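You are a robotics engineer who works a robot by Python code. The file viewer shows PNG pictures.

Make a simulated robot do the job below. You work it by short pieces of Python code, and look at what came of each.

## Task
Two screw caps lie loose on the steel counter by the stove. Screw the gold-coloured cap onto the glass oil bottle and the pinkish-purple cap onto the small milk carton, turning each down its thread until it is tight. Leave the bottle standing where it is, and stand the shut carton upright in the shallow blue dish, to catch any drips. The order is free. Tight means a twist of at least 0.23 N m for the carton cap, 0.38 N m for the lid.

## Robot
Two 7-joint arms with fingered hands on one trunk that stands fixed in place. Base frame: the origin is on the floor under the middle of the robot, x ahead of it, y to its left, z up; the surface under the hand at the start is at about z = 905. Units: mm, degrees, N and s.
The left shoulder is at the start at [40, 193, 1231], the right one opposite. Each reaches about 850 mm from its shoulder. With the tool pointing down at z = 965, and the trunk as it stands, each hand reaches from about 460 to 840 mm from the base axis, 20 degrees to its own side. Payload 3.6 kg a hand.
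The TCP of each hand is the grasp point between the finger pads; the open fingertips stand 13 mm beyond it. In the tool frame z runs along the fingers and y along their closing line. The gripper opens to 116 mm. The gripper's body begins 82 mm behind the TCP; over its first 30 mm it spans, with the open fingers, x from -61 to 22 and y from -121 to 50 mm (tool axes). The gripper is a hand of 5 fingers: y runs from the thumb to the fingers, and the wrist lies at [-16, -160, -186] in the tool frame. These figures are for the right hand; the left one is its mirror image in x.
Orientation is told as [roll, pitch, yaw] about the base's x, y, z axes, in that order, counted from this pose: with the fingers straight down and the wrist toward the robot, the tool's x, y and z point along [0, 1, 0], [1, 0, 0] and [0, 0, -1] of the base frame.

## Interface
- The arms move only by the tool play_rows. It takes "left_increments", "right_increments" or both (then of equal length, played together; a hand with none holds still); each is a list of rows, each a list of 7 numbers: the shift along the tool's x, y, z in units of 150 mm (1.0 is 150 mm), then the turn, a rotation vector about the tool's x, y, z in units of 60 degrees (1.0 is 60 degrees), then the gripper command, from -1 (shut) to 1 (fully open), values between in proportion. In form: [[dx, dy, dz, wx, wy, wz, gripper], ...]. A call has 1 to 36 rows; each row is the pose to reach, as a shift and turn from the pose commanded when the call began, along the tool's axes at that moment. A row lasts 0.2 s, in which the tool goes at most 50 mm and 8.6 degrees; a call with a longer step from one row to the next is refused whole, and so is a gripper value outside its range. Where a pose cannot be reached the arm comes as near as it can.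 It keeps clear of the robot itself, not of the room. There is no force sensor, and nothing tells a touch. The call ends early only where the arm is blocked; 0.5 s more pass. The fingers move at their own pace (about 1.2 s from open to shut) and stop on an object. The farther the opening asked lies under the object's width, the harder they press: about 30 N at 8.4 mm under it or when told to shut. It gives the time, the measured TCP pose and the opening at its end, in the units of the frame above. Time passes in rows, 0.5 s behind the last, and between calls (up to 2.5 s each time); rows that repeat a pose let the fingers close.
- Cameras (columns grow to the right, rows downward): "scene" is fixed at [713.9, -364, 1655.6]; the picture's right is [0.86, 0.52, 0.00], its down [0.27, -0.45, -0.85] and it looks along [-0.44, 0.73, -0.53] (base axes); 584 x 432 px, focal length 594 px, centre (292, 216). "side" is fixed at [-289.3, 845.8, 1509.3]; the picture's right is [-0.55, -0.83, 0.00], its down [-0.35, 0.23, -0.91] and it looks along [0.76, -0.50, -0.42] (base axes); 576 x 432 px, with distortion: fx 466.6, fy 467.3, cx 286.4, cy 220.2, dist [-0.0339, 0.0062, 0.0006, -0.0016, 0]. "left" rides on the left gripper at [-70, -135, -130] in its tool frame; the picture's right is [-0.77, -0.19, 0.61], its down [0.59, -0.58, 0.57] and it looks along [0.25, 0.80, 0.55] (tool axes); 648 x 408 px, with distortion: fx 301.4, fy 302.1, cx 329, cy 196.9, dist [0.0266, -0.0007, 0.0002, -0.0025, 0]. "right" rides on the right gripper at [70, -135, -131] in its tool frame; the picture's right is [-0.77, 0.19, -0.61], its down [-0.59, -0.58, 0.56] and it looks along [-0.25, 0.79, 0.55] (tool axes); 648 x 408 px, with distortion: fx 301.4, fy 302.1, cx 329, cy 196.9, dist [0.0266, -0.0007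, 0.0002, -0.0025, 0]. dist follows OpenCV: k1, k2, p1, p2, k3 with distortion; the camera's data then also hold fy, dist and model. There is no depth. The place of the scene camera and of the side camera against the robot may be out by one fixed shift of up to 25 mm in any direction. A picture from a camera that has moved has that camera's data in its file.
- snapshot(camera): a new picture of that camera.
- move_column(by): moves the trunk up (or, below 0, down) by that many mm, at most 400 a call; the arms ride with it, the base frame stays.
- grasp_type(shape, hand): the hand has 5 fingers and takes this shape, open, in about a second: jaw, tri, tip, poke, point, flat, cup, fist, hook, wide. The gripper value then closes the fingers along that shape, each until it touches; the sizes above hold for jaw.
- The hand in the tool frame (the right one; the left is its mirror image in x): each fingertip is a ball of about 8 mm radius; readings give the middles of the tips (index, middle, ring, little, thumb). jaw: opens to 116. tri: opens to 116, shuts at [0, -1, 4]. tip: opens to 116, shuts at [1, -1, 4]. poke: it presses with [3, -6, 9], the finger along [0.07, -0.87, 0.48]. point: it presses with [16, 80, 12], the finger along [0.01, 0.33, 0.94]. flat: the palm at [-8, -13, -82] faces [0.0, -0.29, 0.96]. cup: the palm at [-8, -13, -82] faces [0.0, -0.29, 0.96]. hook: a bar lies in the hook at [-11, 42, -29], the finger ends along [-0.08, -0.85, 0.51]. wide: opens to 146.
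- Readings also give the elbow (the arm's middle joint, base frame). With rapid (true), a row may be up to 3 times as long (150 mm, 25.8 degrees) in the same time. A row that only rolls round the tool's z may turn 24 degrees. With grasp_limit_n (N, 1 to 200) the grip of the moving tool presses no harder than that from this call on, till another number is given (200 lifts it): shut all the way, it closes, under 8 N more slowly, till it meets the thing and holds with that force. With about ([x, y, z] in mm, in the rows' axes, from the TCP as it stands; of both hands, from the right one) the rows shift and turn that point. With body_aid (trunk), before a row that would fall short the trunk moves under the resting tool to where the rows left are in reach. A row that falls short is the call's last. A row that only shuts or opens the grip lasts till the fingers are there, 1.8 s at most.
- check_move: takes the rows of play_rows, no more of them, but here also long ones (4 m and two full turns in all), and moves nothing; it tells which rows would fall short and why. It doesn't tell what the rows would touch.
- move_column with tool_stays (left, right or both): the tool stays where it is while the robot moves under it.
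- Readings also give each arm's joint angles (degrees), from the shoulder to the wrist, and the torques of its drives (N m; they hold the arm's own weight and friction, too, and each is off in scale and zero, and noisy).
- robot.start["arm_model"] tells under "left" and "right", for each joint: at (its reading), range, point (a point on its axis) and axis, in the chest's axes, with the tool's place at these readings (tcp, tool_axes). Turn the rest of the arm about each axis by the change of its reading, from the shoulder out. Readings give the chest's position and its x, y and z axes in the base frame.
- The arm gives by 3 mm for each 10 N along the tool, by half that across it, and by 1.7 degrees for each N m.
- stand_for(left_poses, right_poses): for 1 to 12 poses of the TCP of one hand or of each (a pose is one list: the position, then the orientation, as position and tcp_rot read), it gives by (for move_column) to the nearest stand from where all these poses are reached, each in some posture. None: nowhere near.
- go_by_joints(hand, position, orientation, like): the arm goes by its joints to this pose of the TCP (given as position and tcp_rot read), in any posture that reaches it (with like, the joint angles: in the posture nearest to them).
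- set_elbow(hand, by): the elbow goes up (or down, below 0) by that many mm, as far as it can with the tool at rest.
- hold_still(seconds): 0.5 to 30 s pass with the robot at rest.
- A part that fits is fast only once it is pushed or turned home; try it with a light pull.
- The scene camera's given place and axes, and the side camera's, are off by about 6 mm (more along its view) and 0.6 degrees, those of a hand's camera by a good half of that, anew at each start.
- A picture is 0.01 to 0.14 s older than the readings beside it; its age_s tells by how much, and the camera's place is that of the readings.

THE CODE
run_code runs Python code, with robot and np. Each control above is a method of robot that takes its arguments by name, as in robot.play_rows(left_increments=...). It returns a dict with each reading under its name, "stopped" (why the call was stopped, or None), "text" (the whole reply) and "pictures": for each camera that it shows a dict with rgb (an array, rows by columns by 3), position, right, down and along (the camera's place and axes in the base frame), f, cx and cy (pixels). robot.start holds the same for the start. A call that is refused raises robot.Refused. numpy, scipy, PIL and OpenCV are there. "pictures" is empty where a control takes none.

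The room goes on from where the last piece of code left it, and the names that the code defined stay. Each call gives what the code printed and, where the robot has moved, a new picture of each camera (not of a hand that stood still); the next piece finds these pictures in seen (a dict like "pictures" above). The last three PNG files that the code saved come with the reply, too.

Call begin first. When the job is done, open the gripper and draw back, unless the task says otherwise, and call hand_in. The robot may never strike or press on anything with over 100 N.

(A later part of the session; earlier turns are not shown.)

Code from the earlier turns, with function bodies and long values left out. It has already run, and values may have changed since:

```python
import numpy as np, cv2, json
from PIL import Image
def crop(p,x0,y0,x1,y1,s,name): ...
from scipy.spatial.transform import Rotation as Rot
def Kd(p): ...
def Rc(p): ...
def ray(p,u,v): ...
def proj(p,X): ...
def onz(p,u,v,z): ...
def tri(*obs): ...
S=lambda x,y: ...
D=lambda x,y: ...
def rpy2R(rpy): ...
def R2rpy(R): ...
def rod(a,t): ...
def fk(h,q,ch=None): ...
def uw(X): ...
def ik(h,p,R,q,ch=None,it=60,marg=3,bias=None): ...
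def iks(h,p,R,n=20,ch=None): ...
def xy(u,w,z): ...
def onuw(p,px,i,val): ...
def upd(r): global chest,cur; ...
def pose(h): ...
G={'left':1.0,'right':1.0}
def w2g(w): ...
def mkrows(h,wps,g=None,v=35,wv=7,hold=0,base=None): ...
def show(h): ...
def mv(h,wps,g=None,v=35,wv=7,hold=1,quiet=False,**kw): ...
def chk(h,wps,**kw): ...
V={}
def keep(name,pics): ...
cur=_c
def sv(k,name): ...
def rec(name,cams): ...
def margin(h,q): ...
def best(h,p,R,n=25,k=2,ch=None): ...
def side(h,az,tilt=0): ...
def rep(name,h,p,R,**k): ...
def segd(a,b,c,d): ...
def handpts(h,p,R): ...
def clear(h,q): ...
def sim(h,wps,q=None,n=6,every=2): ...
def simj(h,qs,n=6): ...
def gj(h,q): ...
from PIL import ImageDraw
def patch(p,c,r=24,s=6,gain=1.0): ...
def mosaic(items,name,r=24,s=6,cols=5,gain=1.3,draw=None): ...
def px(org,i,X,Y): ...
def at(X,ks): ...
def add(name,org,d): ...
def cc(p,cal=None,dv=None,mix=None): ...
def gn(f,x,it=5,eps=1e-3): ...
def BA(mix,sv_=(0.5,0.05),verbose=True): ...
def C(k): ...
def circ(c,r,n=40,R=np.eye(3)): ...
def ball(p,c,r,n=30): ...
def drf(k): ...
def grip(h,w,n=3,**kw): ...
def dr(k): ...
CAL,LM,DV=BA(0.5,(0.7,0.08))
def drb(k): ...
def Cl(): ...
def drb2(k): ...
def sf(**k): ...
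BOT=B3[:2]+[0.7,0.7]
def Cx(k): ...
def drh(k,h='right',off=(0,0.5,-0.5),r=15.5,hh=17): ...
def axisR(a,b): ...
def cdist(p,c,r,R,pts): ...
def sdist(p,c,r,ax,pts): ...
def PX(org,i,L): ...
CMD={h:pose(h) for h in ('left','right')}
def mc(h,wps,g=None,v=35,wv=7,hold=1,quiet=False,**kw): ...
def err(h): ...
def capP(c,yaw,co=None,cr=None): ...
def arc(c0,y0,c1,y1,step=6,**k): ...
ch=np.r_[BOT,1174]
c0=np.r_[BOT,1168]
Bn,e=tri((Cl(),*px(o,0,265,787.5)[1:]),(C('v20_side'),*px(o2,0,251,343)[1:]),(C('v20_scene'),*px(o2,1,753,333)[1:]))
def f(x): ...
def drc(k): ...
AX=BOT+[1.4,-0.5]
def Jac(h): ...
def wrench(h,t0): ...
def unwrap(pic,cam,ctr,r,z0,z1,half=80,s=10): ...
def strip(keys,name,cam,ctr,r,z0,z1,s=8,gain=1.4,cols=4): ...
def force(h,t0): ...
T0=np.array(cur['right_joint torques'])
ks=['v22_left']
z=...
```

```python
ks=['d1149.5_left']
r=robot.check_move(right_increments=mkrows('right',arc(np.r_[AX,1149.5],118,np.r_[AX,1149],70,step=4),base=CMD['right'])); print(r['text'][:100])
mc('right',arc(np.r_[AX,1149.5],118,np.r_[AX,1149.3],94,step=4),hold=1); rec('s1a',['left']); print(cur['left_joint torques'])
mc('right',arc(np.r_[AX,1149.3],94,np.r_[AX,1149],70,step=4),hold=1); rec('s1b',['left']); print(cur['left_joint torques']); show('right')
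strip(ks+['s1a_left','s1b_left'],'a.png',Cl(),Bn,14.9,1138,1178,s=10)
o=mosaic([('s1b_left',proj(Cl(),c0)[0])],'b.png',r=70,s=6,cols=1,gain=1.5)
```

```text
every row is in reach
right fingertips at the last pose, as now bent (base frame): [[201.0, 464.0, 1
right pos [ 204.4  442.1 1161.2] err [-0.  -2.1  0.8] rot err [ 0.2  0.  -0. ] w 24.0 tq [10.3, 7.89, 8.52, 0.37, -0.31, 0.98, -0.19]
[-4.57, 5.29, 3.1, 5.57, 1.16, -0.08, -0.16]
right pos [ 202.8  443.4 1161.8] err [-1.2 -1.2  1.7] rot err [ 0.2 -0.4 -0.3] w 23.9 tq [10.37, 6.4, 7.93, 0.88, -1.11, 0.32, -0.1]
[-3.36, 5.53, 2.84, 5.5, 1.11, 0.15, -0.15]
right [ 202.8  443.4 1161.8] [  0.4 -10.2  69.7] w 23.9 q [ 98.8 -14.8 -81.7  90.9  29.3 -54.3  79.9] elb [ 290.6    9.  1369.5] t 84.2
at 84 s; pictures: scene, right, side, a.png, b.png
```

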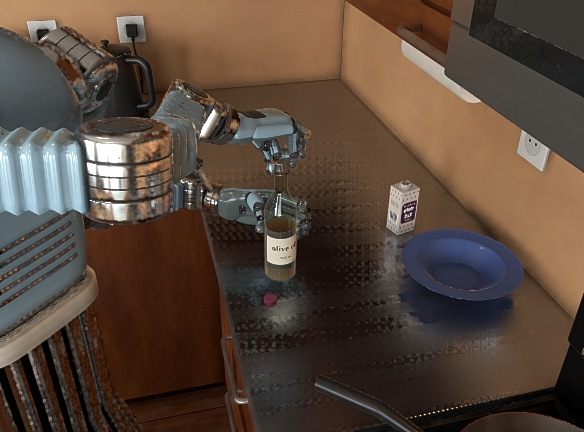

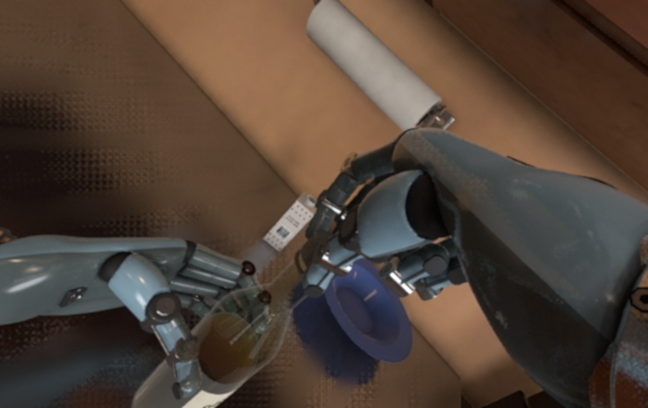

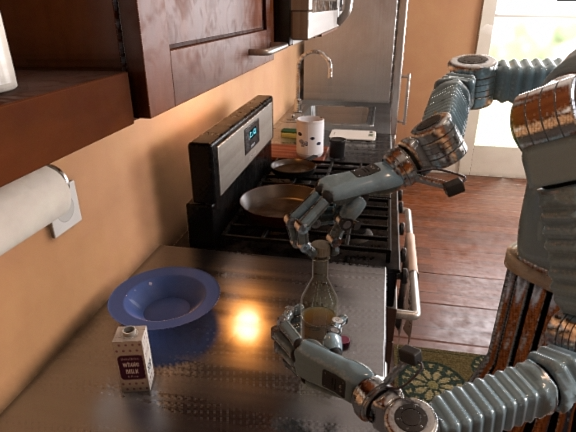

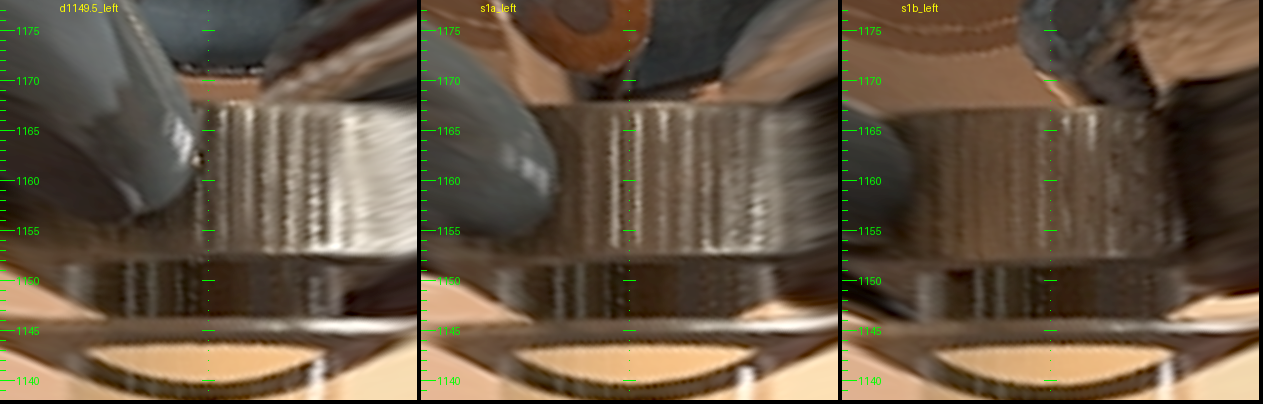

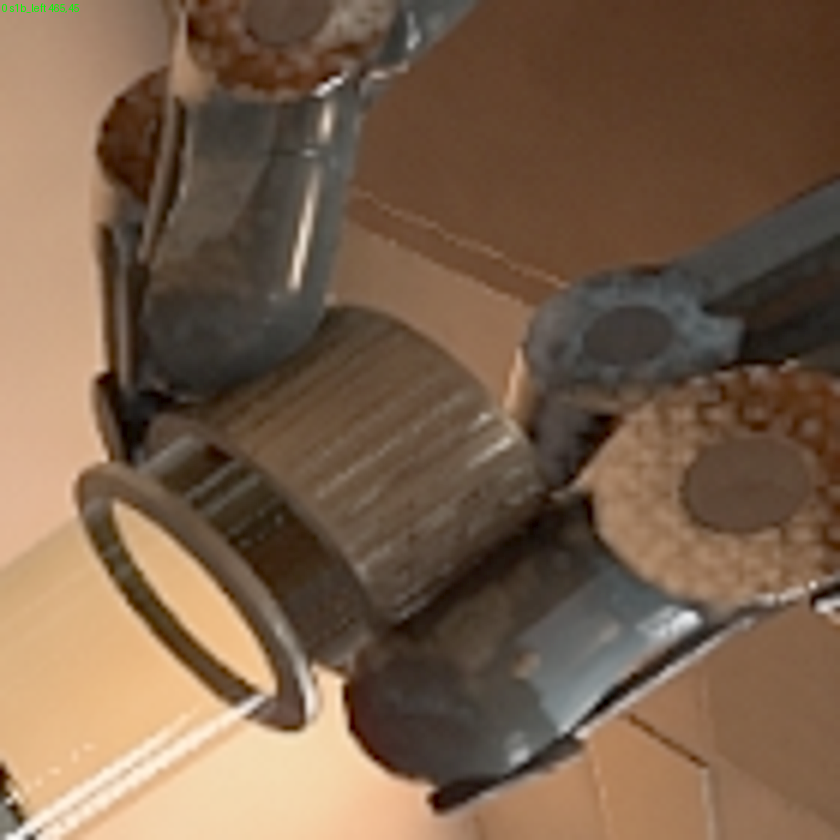

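```python
LOG=[]
def tq(h): return np.array(cur[h+'_joint torques'])
def gq(h,w,n=2):
    g=w2g(w); upd(robot.play_rows(**{h+'_increments':[[0,0,0,0,0,0,g]]*n})); G[h]=g
def avgtq(n=3):
    L=[]
    for i in range(n): upd(robot.hold_still(seconds=0.5)); L.append(np.r_[tq('right'),tq('left')])
    return np.mean(L,0)
def release(wopen=42,wmid=26):
    a=avgtq(); ra=pose('right')[1]; gq('right',wmid,1); gq('right',wopen,2); b=avgtq(); rb=pose('right')[1]
    d=a-b; Wt=np.array([1,1,1,1.5,4,4,8.])
    w=np.linalg.lstsq(Jac('right').T*Wt[:,None],d[:7]*Wt,rcond=None)[0]
    LOG.append(d); print('  dtq R',np.round(d[:7],2).tolist(),'L',np.round(d[7:],2).tolist(),'F',w[:3],'M',np.round(w[3:],2).tolist(),'spring',np.degrees(Rot.from_matrix(ra@rb.T).as_rotvec()))
def stroke(name,ax,z,dz,ya,yb,y_from,z_from,wclose=18,wmid=27,**k):
    mc('right',arc(np.r_[ax,z_from],y_from,np.r_[ax,z],ya,step=6,**k),hold=1,quiet=True)
    gq('right',wmid,2); gq('right',wclose,3); w0=cur['right_width']
    mc('right',arc(np.r_[ax,z],ya,np.r_[ax,z-dz],yb,step=4,**k),hold=1); rec(name,['left']); print('  closed width',w0)
release(); ks=['s1b_left']; zc=1149.0
for i,z in ((2,1152.0),(3,1151.5)):
    stroke(f's{i}',AX,z,0.5,118,70,70,zc); zc=z-0.5; release(); ks.append(f's{i}_left')
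rec('s3o',['left'])
strip(ks+['s3o_left'],'a.png',Cl(),Bn,14.9,1138,1178,s=8)
```

```text
dtq R [0.42, 0.29, 0.7, 0.18, -0.16, 0.05, 0.01] L [-0.92, -0.27, 0.02, -0.77, -0.54, 0.28, 0.04] F [-0.2 -1.   2.2] M [-0.04, 0.02, 0.02] spring [ 0.1 -0.   0. ]
right pos [ 203.2  442.3 1163.3] err [-0.8 -2.3  0.7] rot err [-0.1 -0.2  0.1] w 13.5 tq [10.15, 7.62, 7.55, 0.24, -1.11, 0.28, -0.14]
  closed width 23.3
  dtq R [0.06, 0.39, 0.06, -0.51, -0.11, -0.09, -0.02] L [-0.72, 0.11, 0.29, -0.14, -0.01, -0.01, 0.04] F [0.9 1.3 0. ] M [-0.13, 0.03, 0.02] spring [-0.2  0.1  0. ]
right pos [ 203.4  442.9 1163.4] err [-0.6 -1.7  1.3] rot err [ 0.2 -0.2  0. ] w 23.5 tq [9.82, 9.07, 9.01, -0.01, -1.87, 0.31, -0.12]
  closed width 23.7
  dtq R [0.79, 1.12, 1.61, -0.79, -0.8, -0.11, 0.03] L [-1.08, -0.59, 0.31, -0.93, -0.44, 0.12, -0.1] F [0.7 1.2 3.4] M [0.1, -0.18, -0.17] spring [-0.1  0.  -0. ]
at 118 s; pictures: scene, right, side, a.png
```

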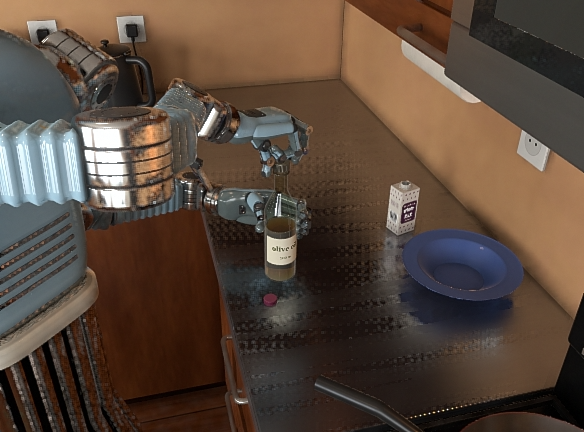

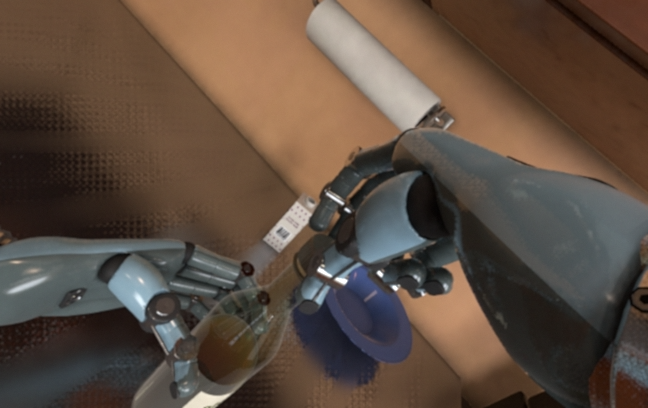

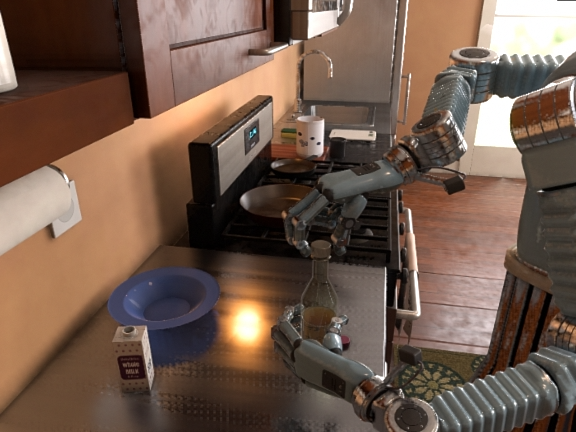

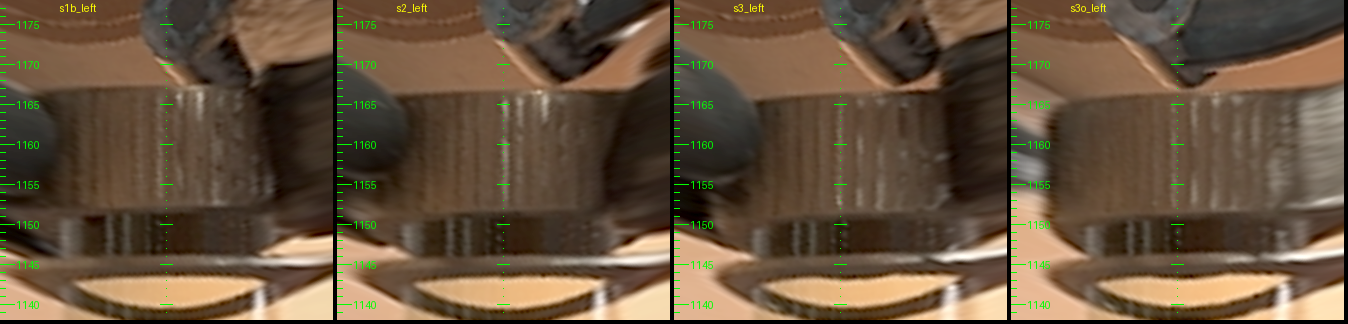

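```python
ks=['s3o_left']
for i,z in ((4,1150.7),(5,1150.2),(6,1149.7)):
    stroke(f's{i}',AX,z,0.5,118,70,70,zc); zc=z-0.5; print('  tips',[cur['right_fingertips'][j] for j in (0,1,4)]); release(); rec(f's{i}o',['left']); ks.append(f's{i}o_left')
strip(ks,'a.png',Cl(),Bn,14.9,1138,1178,s=8)
o=mosaic([(f's{i}_left',proj(Cl(),c0-[0,0,8])[0]) for i in (2,4,5,6)],'b.png',r=70,s=4,cols=2,gain=1.5)
```

```text
right pos [ 203.2  442.7 1162.8] err [-0.8 -1.9  1.5] rot err [ 0.3  0.1 -0.1] w 23.9 tq [9.88, 6.05, 7.55, 1.0, -0.96, 0.37, -0.15]
  closed width 24.6
  tips [[9.1, 18.2, 3.1], [-9.0, 21.6, 5.2], [-0.2, -18.9, 3.7]]
  dtq R [-0.08, 0.62, 0.35, 0.19, -0.19, -0.01, 0.0] L [-0.41, 0.37, 0.25, 0.05, 0.05, 0.17, 0.06] F [ 0.4 -2.7  1. ] M [0.44, 0.02, 0.16] spring [0.1 0.1 0.2]
right pos [ 203.5  442.8 1163.5] err [-0.5 -1.8  2.7] rot err [ 0.3 -0.  -0.2] w 23.3 tq [9.85, 7.88, 7.89, 0.05, -1.19, 0.23, -0.07]
  closed width 23.3
  tips [[9.2, 17.3, 4.1], [-8.4, 21.2, 5.7], [0.6, -18.8, 3.3]]
  dtq R [0.17, 0.69, 0.59, -0.13, -0.22, -0.1, -0.01] L [-0.71, 0.31, 0.38, -0.22, -0.08, 0.33, -0.04] F [ 0.5 -1.2  1.7] M [0.07, 0.0, 0.03] spring [-0.   0.   0.1]
right pos [ 201.7  442.6 1162.3] err [-2.3 -2.   2. ] rot err [ 0.1  0.2 -0.1] w 17.4 tq [9.38, 8.44, 7.5, -0.23, -1.43, -0.28, -0.2]
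  closed width 22.7
  tips [[8.2, 14.5, 3.8], [-9.0, 21.4, 4.5], [-0.5, -18.4, 3.6]]
  dtq R [0.49, 1.72, 0.06, -0.71, -0.21, -0.45, -0.06] L [-1.47, -0.27, 1.12, -0.79, -0.08, 0.45, -0.02] F [ 2.  -1.7  1.6] M [-0.01, 0.05, 0.07] spring [-0.1  0.   0.1]
at 159 s; pictures: scene, side, a.png, b.png
```

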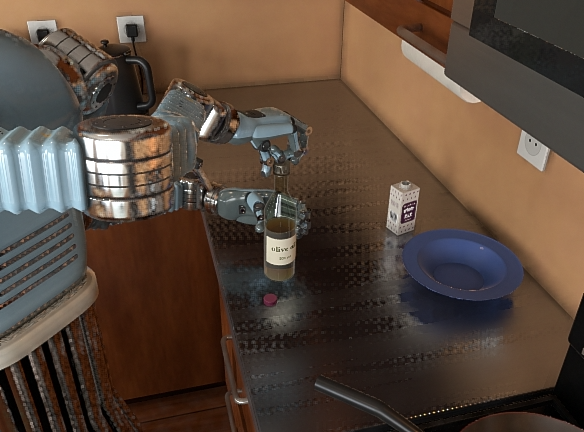

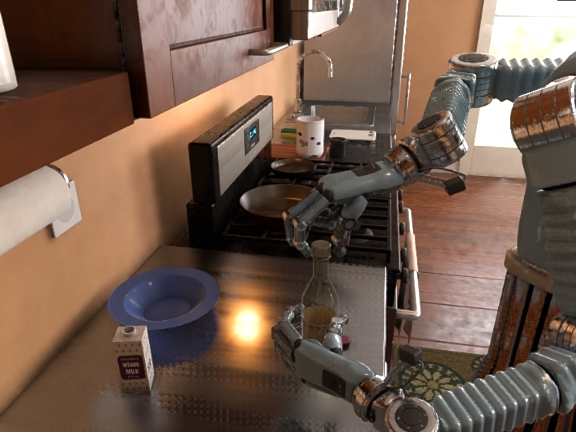

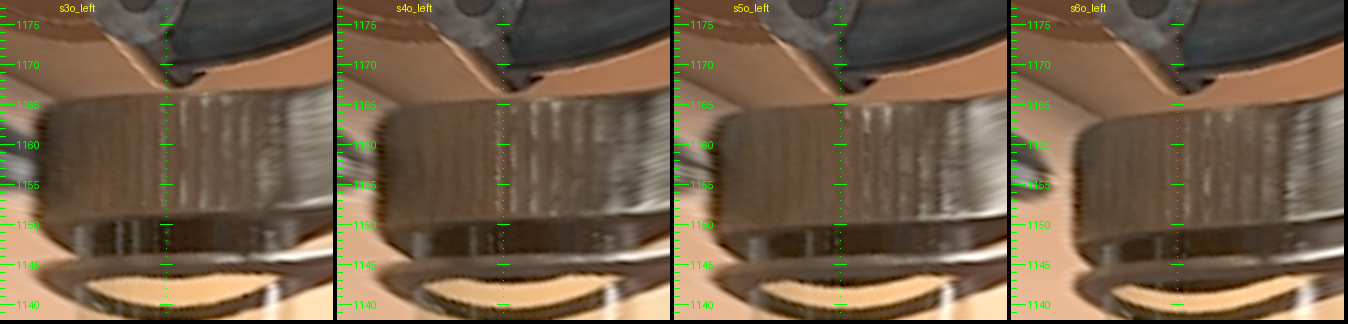

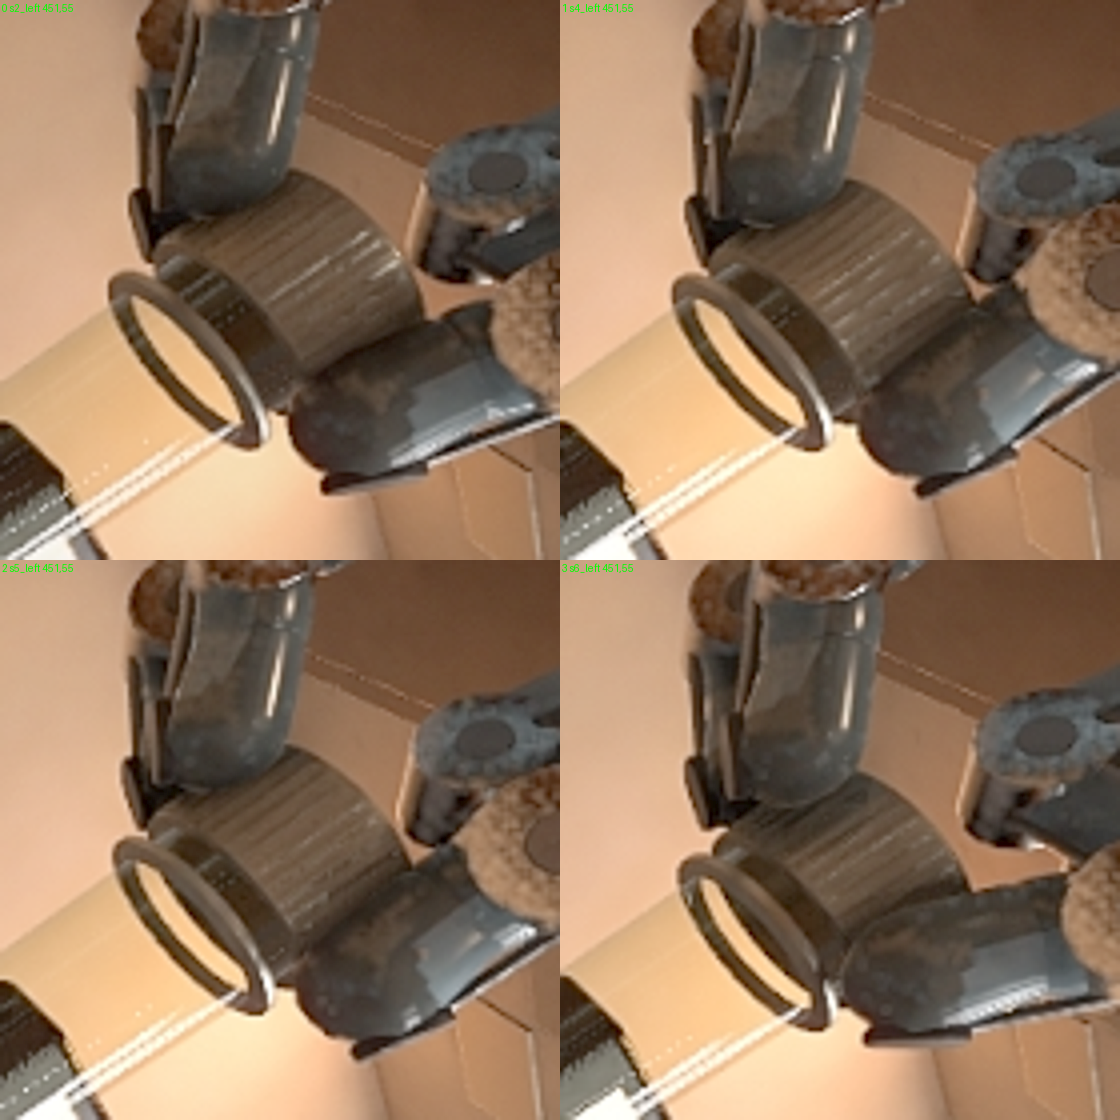

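```python
rec('v23',['left','right','side','scene']); show('left'); print(cur['left_fingertips']); show('right')
xc=np.array([*Bn[:2],1149.5,0,0,14.9])
o=mosaic([('v23_left',proj(Cl(),c0-[0,0,15])[0])],'a.png',r=56,s=8,cols=1,gain=1.5,draw=drc)
o2=mosaic([(k,proj(C(k),c0-[0,0,12])[0]) for k in ('v23_side','v23_scene','v23_right')],'b.png',r=36,s=7,cols=3,draw=drc)
mosaic([(k,(281,250)) for k in ('v0_scene','v19_scene','v23_scene')]+[(k,(215,335)) for k in ('v18_left','v19_left','v23_left')],'c.png',r=60,s=4,cols=3);
```

```text
left [ 199.4  443.5 1030.8] [-89.9   0.3  40.3] w 59.7 q [-28.1   0.9  61.1  91.5 118.4 -73.1  -9.4] elb [-119.5  214.3 1084.6] t 159.2
[[-9.6, 38.1, 5.4], [9.6, 38.6, 5.3], [27.8, 38.1, -0.3], [44.5, 34.0, -16.2], [-0.1, -36.1, 5.9]]
right [ 202.9  443.5 1163.8] [ 0.9 -9.9 69.7] w 41.0 q [ 99.9 -14.3 -81.5  91.3  30.  -53.9  80.6] elb [ 290.3    7.5 1372. ] t 159.2
at 159 s; pictures: a.png, b.png, c.png
```

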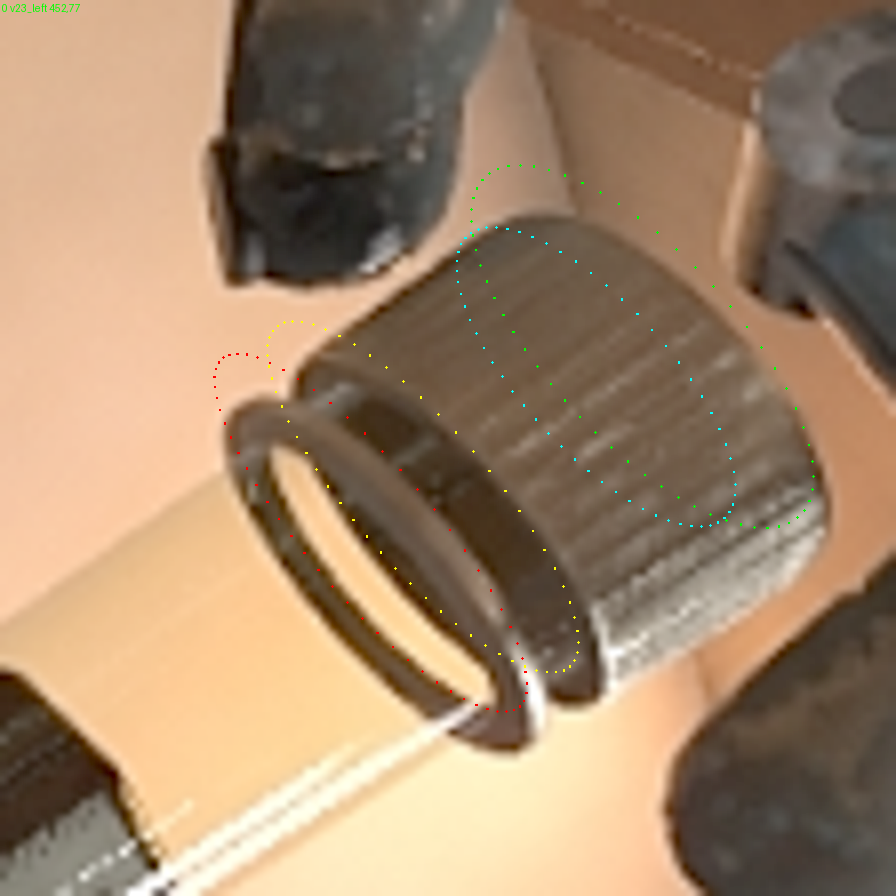

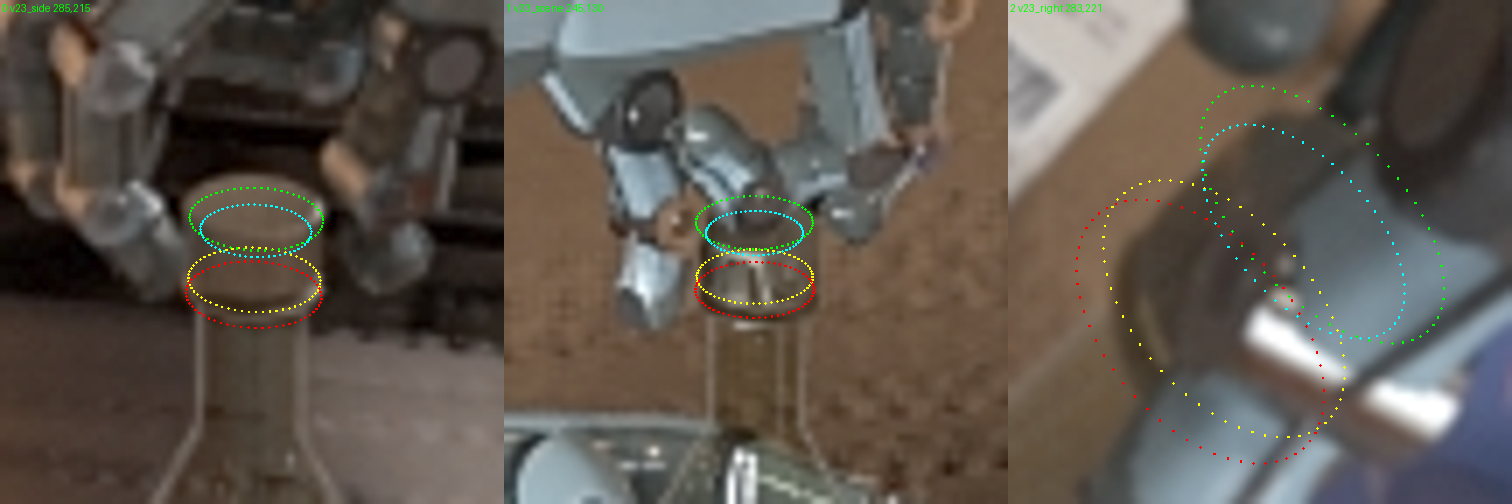

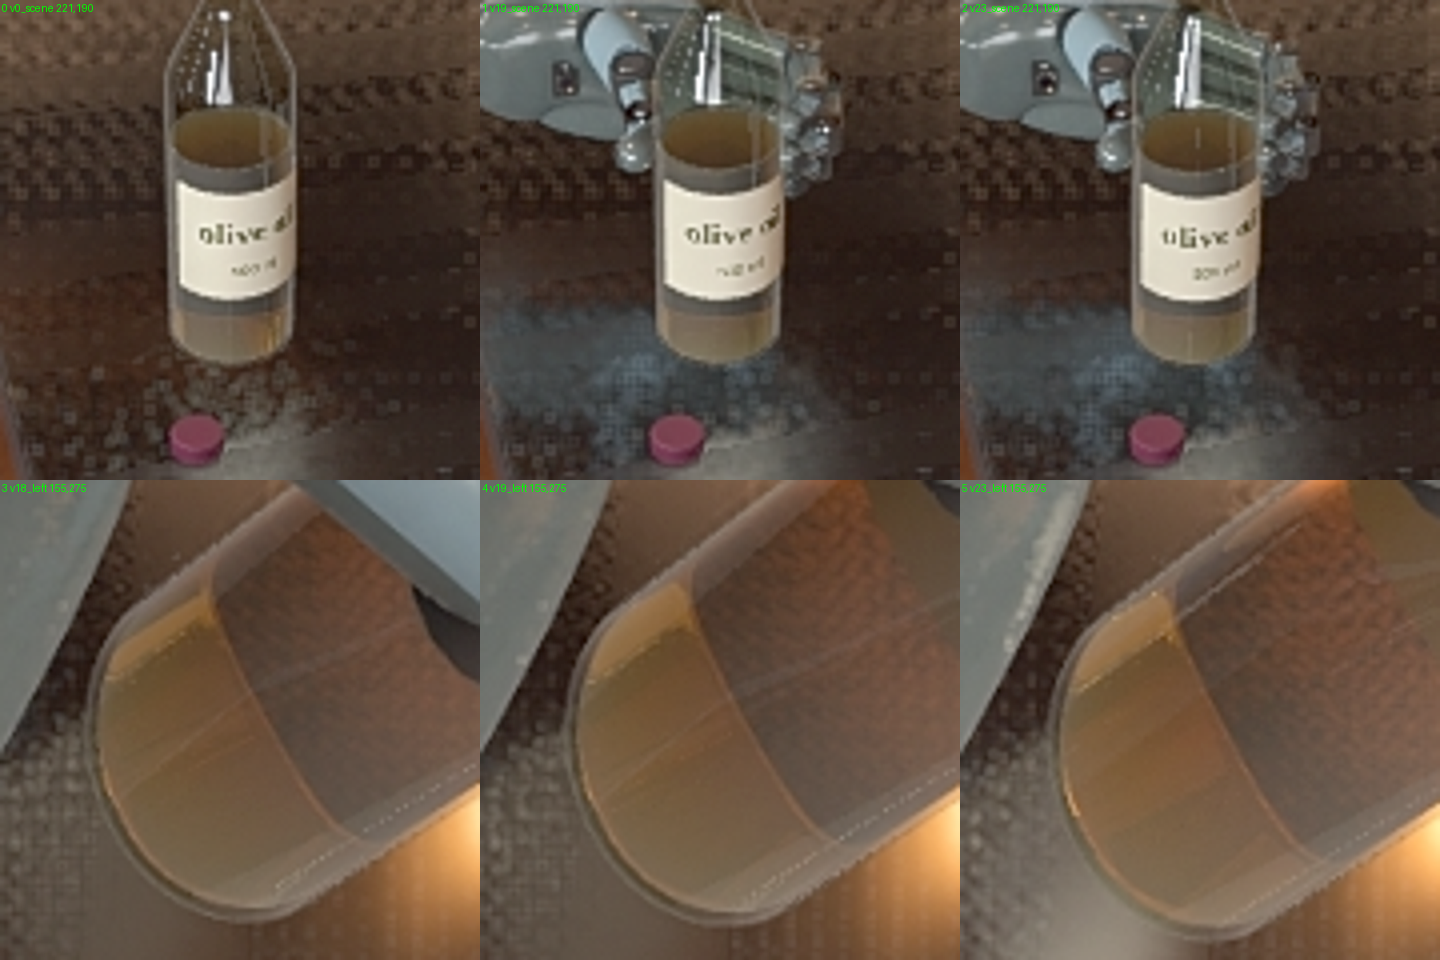

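```python
gq('left',58,1); gq('left',66,2); gq('left',76,2)
mc('left',[(CMD['left'][0]+CMD['left'][1]@[0,0,7],None)],v=4,hold=2)
grip('left',66,2); grip('left',58,2); grip('left',48,3)
rec('v24',['left','right','side','scene'])
o=mosaic([('v24_left',proj(C('v24_left'),c0-[0,0,15])[0]),('v24_left',(341,20)),('v24_left',(212,45))],'a.png',r=50,s=5,cols=3,gain=1.3)
o2=mosaic([(k,proj(C(k),c0-[0,0,12])[0]) for k in ('v24_side','v24_scene','v24_right')],'b.png',r=36,s=7,cols=3)
```

```text
left pos [ 205.4  438.9 1030.2] err [0.6 1.2 1.2] rot err [-0.1  0.1 -0. ] w 76.9 tq [-3.13, 5.34, 2.98, 6.27, 1.62, -0.23, -0.15]
left asked 66 width 66.0 [[-8.9, 40.8, 5.3], [9.3, 41.1, 4.1], [28.4, 41.3, -1.5], [43.6, 40.0, -17.3], [-0.1, -40.9, 4.6]]
left asked 58 width 64.8 [[-7.7, 39.3, 5.5], [9.9, 40.3, 4.3], [28.4, 41.3, -1.5], [42.6, 37.9, -17.4], [0.0, -36.4, 5.8]]
left asked 48 width 62.7 [[-7.7, 39.3, 5.5], [9.9, 40.3, 4.3], [28.4, 41.3, -1.5], [43.9, 37.7, -17.5], [-0.3, -37.5, 5.9]]
at 165 s; pictures: scene, left, side, a.png, b.png
```

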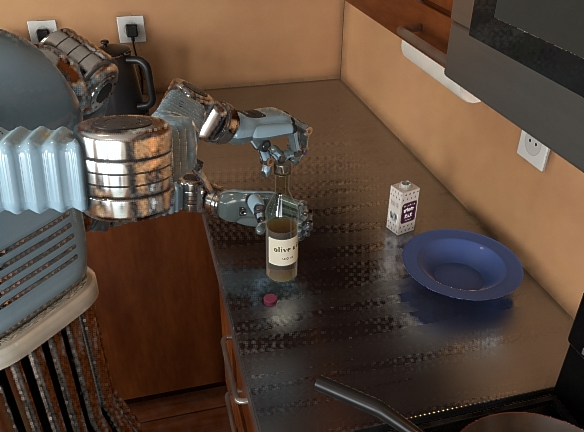

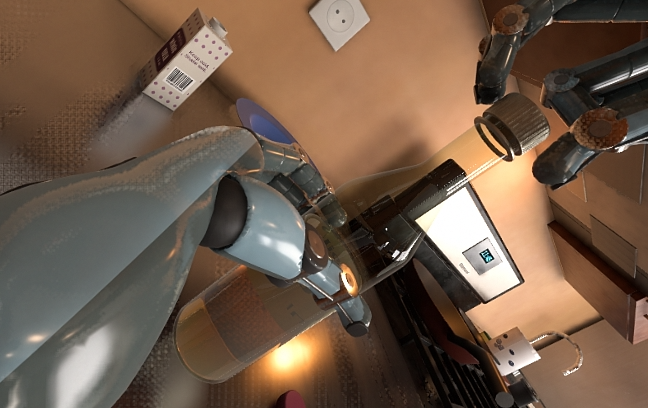

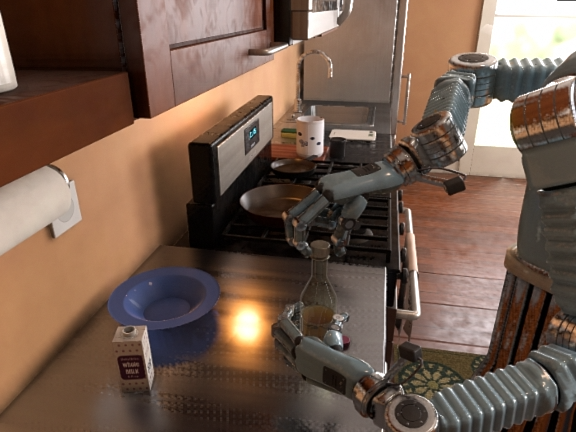

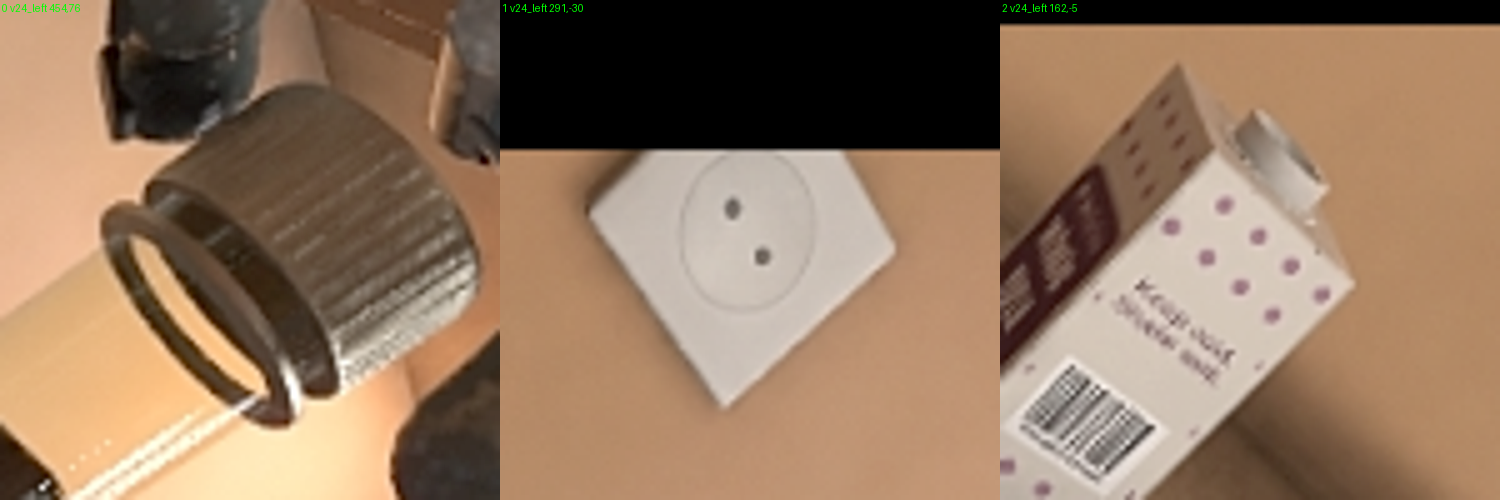

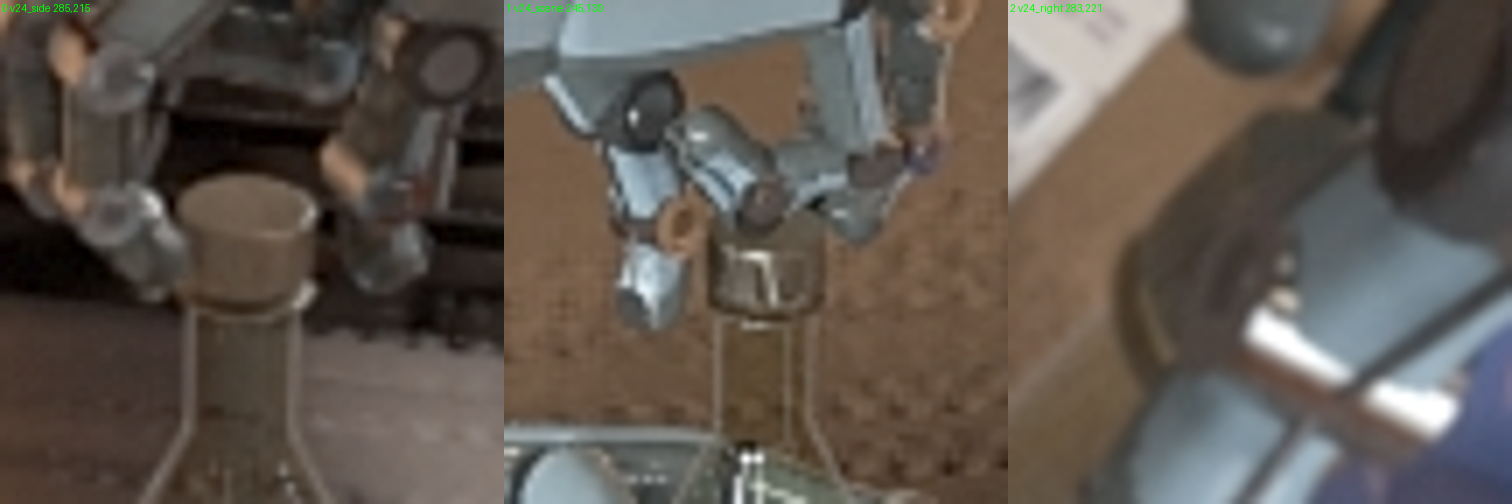

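```python
def refine(k,obs,sig=(0.8,0.1)):
    def f(x):
        p=cc(V[k],CAL,x); return np.r_[np.concatenate([(proj(p,LM[n])[0]-np.array(q))/0.4 for n,q in obs]),x[:3]/sig[0],x[3:]/sig[1]]
    s=gn(f,np.zeros(6),3); DV[k]=s.x; print('refine',np.round(s.x,2).tolist(),s.cost)
refine('v24_left',[('sL',px(o,1,732,208)[1:]),('sR',px(o,1,762,256)[1:]),('c4',px(o,2,1179,62)[1:]),('c2',px(o,2,1217,151)[1:]),('c1',px(o,2,1356,284)[1:])])
LK='v24_left'
def Cl(): return C(LK)
Bold=Bn.copy()
Bn,e=tri((Cl(),*px(o,0,201.5,314.5)[1:]),(C('v24_side'),*px(o2,0,245,286)[1:]),(C('v24_scene'),*px(o2,1,766,291)[1:])); print('ring',Bn,e,Bn-Bold)
xc=np.array([*Bn[:2],1150,0,0,14.9])
mosaic([(k,proj(Cx(k),c0-[0,0,12])[0]) for k in ('v24_left','v24_side','v24_scene','v24_right')],'b.png',r=46,s=6,cols=2,draw=drc)
strip(['v24_left'],'a.png',Cl(),Bn,14.9,1138,1178,s=10)
```

```text
refine [-0.73, 0.56, -0.17, -0.01, 0.0, -0.05] 2.7210171509187657
ring [ 207.9  443.7 1146.1] [0.8, 0.6, 0.6] [ 3.9 -1.1  0.5]
at 165 s; pictures: b.png, a.png
```

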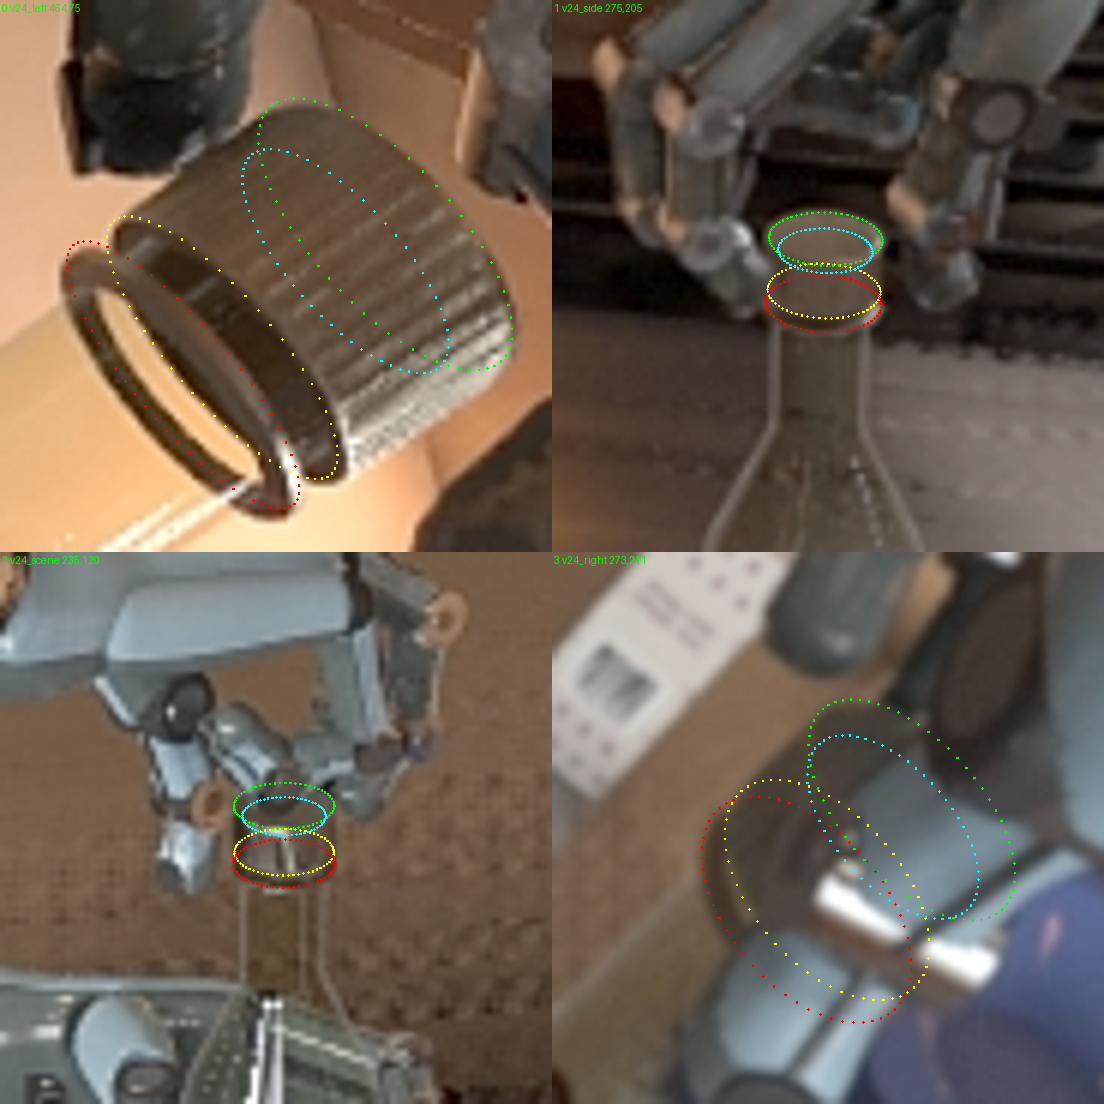

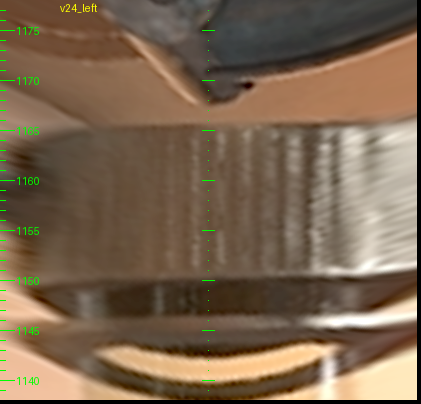

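```python
AXo=AX.copy(); AX=AX+(Bn-Bold)[:2]
def tips(h='right'):
    f=np.array(cur[h+'_fingertips']); return f'tips {f[[0,1,4]].tolist()} dx {(f[0,1]-f[1,1])/0.9:.1f} dy {((f[0,1]+f[1,1])/2+f[4,1])/2:.1f} w {cur[h+"_width"]}'
def stroke(name,ax,z,dz,ya,yb,y_from,z_from,wclose=18,wmid=27,step=4,**k):
    mc('right',arc(np.r_[ax,z_from],y_from,np.r_[ax,z],ya,step=6,**k),hold=1,quiet=True)
    gq('right',wmid,2); gq('right',wclose,3); print(name,'start',tips())
    mc('right',arc(np.r_[ax,z],ya,np.r_[ax,z-dz],yb,step=step,**k),hold=1); rec(name,['left']); print('  end',tips())
mc('right',[capP(np.r_[AX,zc],70)],v=4,hold=1)
ks=['v24_left']
for i,z in ((7,1149.4),(8,1149.0)):
    stroke(f's{i}',AX,z,0.5,116,72,70 if i==7 else 72,zc); zc=z-0.5; release(); rec(f's{i}o',['left']); ks.append(f's{i}o_left')
strip(ks,'a.png',Cl(),Bn,14.9,1138,1178,s=10)
o=mosaic([(f's{i}_left',proj(Cl(),c0-[0,0,8])[0]) for i in (7,8)],'b.png',r=70,s=4,cols=2,gain=1.5)
```

```text
right pos [ 206.8  441.  1161.4] err [-1.2 -2.5  1.1] rot err [ 0.1  0.2 -0.2] w 41.0 tq [10.39, 8.36, 7.57, 0.7, -0.94, 0.1, -0.05]
s7 start tips [[9.8, 18.2, 3.9], [-9.8, 21.4, 5.0], [-0.7, -18.9, 4.4]] dx -3.6 dy 0.4 w 23.7
right pos [ 206.8  441.1 1161.1] err [-1.2 -2.4  1.1] rot err [ 0.3 -0.1 -0. ] w 24.0 tq [9.49, 7.25, 7.87, -0.31, -1.21, 0.26, -0.15]
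  end tips [[9.3, 17.8, 3.9], [-9.2, 22.5, 5.1], [-0.7, -18.9, 4.4]] dx -5.2 dy 0.6 w 24.0
  dtq R [0.11, 1.14, 0.35, -0.27, -0.27, -0.22, 0.05] L [-0.81, 0.25, 0.94, -0.6, -0.02, 0.35, -0.01] F [ 0.9 -2.3  1.2] M [0.44, -0.01, -0.01] spring [ 0.1 -0.   0.1]
s8 start tips [[9.0, 17.7, 4.1], [-8.4, 20.9, 4.4], [-0.1, -19.1, 3.7]] dx -3.6 dy 0.1 w 23.4
right pos [ 206.5  441.2 1161.3] err [-1.5 -2.3  1.7] rot err [ 0.2  0.1 -0.2] w 16.7 tq [10.16, 8.58, 6.79, -0.01, -0.92, -0.4, -0.18]
  end tips [[9.0, 16.1, 4.9], [-9.1, 18.3, 5.0], [0.7, -16.3, 3.0]] dx -2.4 dy 0.5 w 16.7
  dtq R [-0.29, 1.88, -0.58, -0.83, 0.13, -0.6, -0.06] L [-1.34, -0.13, 1.12, -1.27, -0.24, 0.6, 0.11] F [ 2.8 -2.4  0.2] M [-0.09, 0.22, 0.19] spring [ 0.1 -0.  -0.1]
at 195 s; pictures: scene, right, side, a.png, b.png
```

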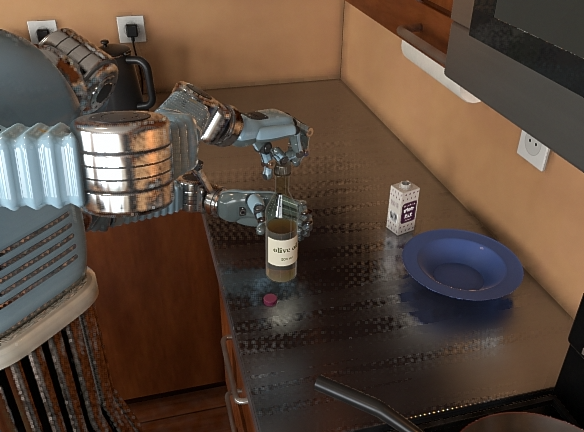

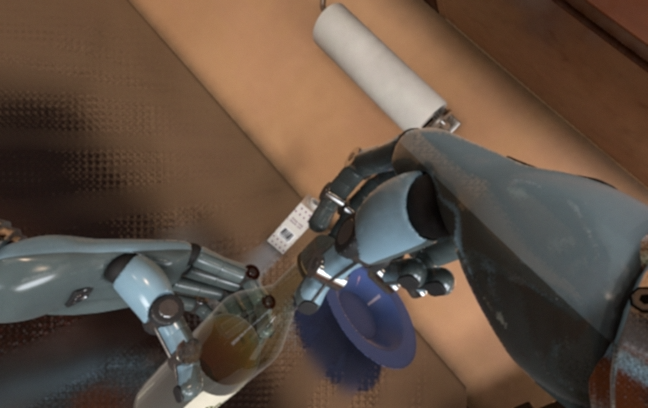

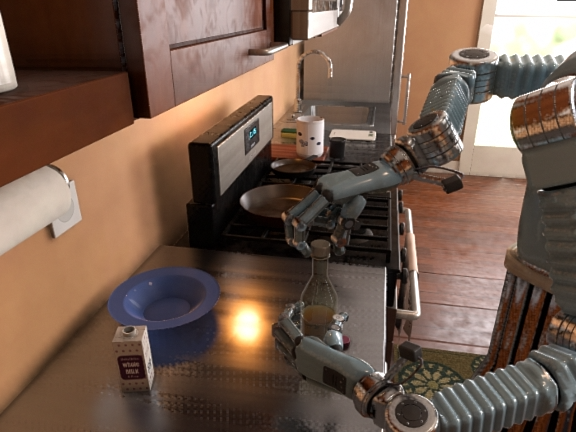

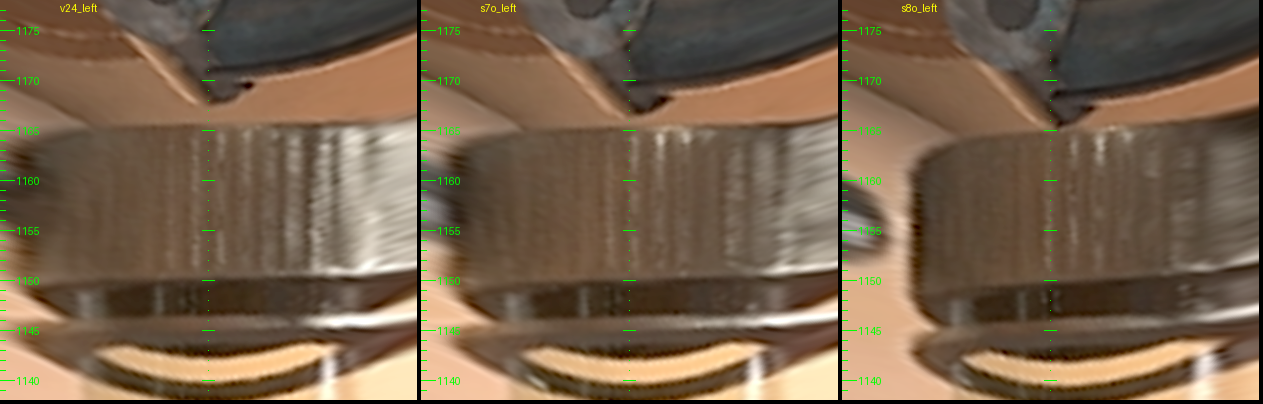

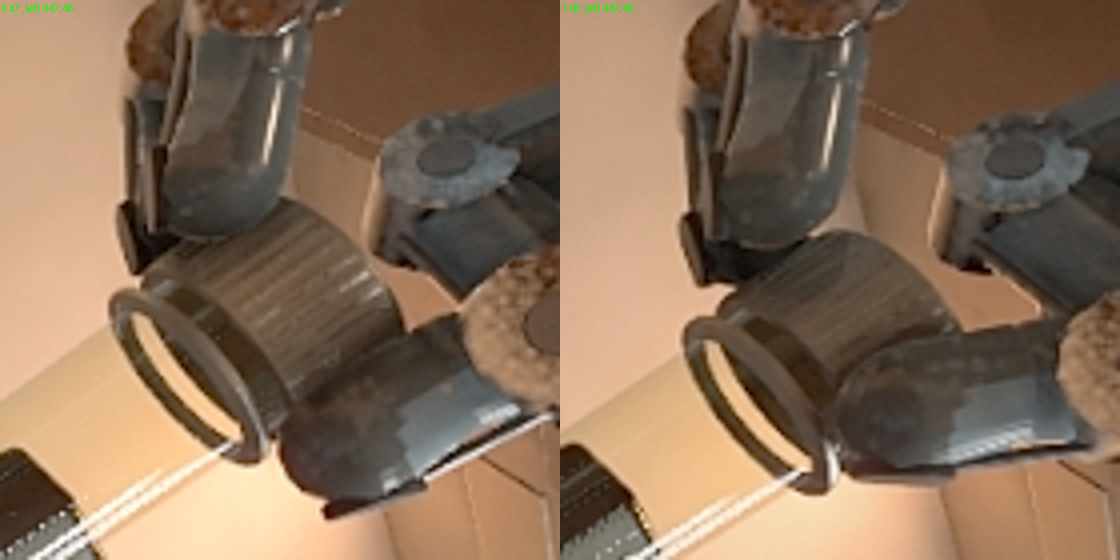

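```python
def gray(p): return cv2.cvtColor(np.asarray(p['rgb']).astype(np.uint8),cv2.COLOR_RGB2GRAY)
def camrot(pa,pb,cam,boxes,depth=600):
    a,b=gray(pa),gray(pb); m=np.zeros_like(a)
    for x0,y0,x1,y1 in boxes: m[y0:y1,x0:x1]=255
    p0=cv2.goodFeaturesToTrack(a,200,0.03,5,mask=m); p1,s_,e_=cv2.calcOpticalFlowPyrLK(a,b,p0,None,winSize=(15,15),maxLevel=2)
    ok=s_.ravel()==1; A=np.array([ray(cam,*q[0])[1] for q in p0[ok]]); Bq=np.array([ray(cam,*q[0])[1] for q in p1[ok]])
    w=np.ones(len(A))
    for i in range(4):
        R_,_=Rot.align_vectors(A,Bq,weights=w); e=np.linalg.norm(R_.apply(Bq)-A,axis=1); w=1/(1+(e/0.0005)**2)
    return np.round(np.degrees(R_.as_rotvec()),3).tolist(),len(A),round(float(np.median(e)*300),2)
LB=[(130,0,260,120),(300,0,380,60),(430,200,530,310),(480,310,648,408),(550,200,648,320)]
for a,b in [('s3o','s3'),('s4o','s4'),('s5o','s5'),('s6o','s6'),('s7o','s7'),('s8o','s8'),('s7o','s8o'),('v22','d1149.5')]:
    print(a,b,camrot(V[a+'_left'],V[b+'_left'],Cl(),LB))
```

```text
s3o s3 ([0.018, 0.083, -0.076], 128, 0.17)
s4o s4 ([0.048, -0.014, -0.069], 126, 0.14)
s5o s5 ([-0.102, 0.074, -0.128], 119, 0.11)
s6o s6 ([0.149, 0.037, -0.278], 125, 0.43)
s7o s7 ([0.084, -0.032, -0.115], 127, 0.2)
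s8o s8 ([0.379, 0.12, -0.249], 123, 0.45)
s7o s8o ([-0.1, -0.078, -0.023], 127, 0.16)
v22 d1149.5 ([0.072, -0.022, -0.014], 122, 0.05)
at 195 s; pictures: none, as the robot has not moved
```

```python
mc('right',arc(np.r_[AX,zc],72,np.r_[AX,1150],108,step=6),hold=1)
def probe(w=24):
    gq('right',30,1); gq('right',w,3); f=np.array(cur['right_fingertips']); print(tips()); return (f[0,1]-f[1,1])/0.9,((f[0,1]+f[1,1])/2+f[4,1])/2
rec('v25',['left','right','side','scene'])
d=probe(); rec('v26',['left','right']); gq('right',30,1); gq('right',40,2)
xc=np.array([*Bn[:2],1150,0,0,14.9])
mosaic([(k,proj(Cx(k),c0-[0,0,12])[0]) for k in ('v25_left','v25_side','v25_scene','v26_left')]+[('v22_right',(315,258)),('v26_right',(315,258))],'b.png',r=42,s=6,cols=3,draw=lambda k: drc(k) if 'right' not in k else []);
```

```text
right pos [ 207.1  441.6 1163.8] err [-1.5 -1.3  2.7] rot err [-0.1  0.2 -0. ] w 43.7 tq [12.2, 6.81, 7.28, 1.02, 0.38, 1.39, -0.02]
tips [[8.3, 18.8, 3.3], [-9.0, 21.9, 4.3], [0.2, -20.1, 4.6]] dx -3.4 dy 0.1 w 25.1
at 201 s; pictures: scene, right, side, b.png
```

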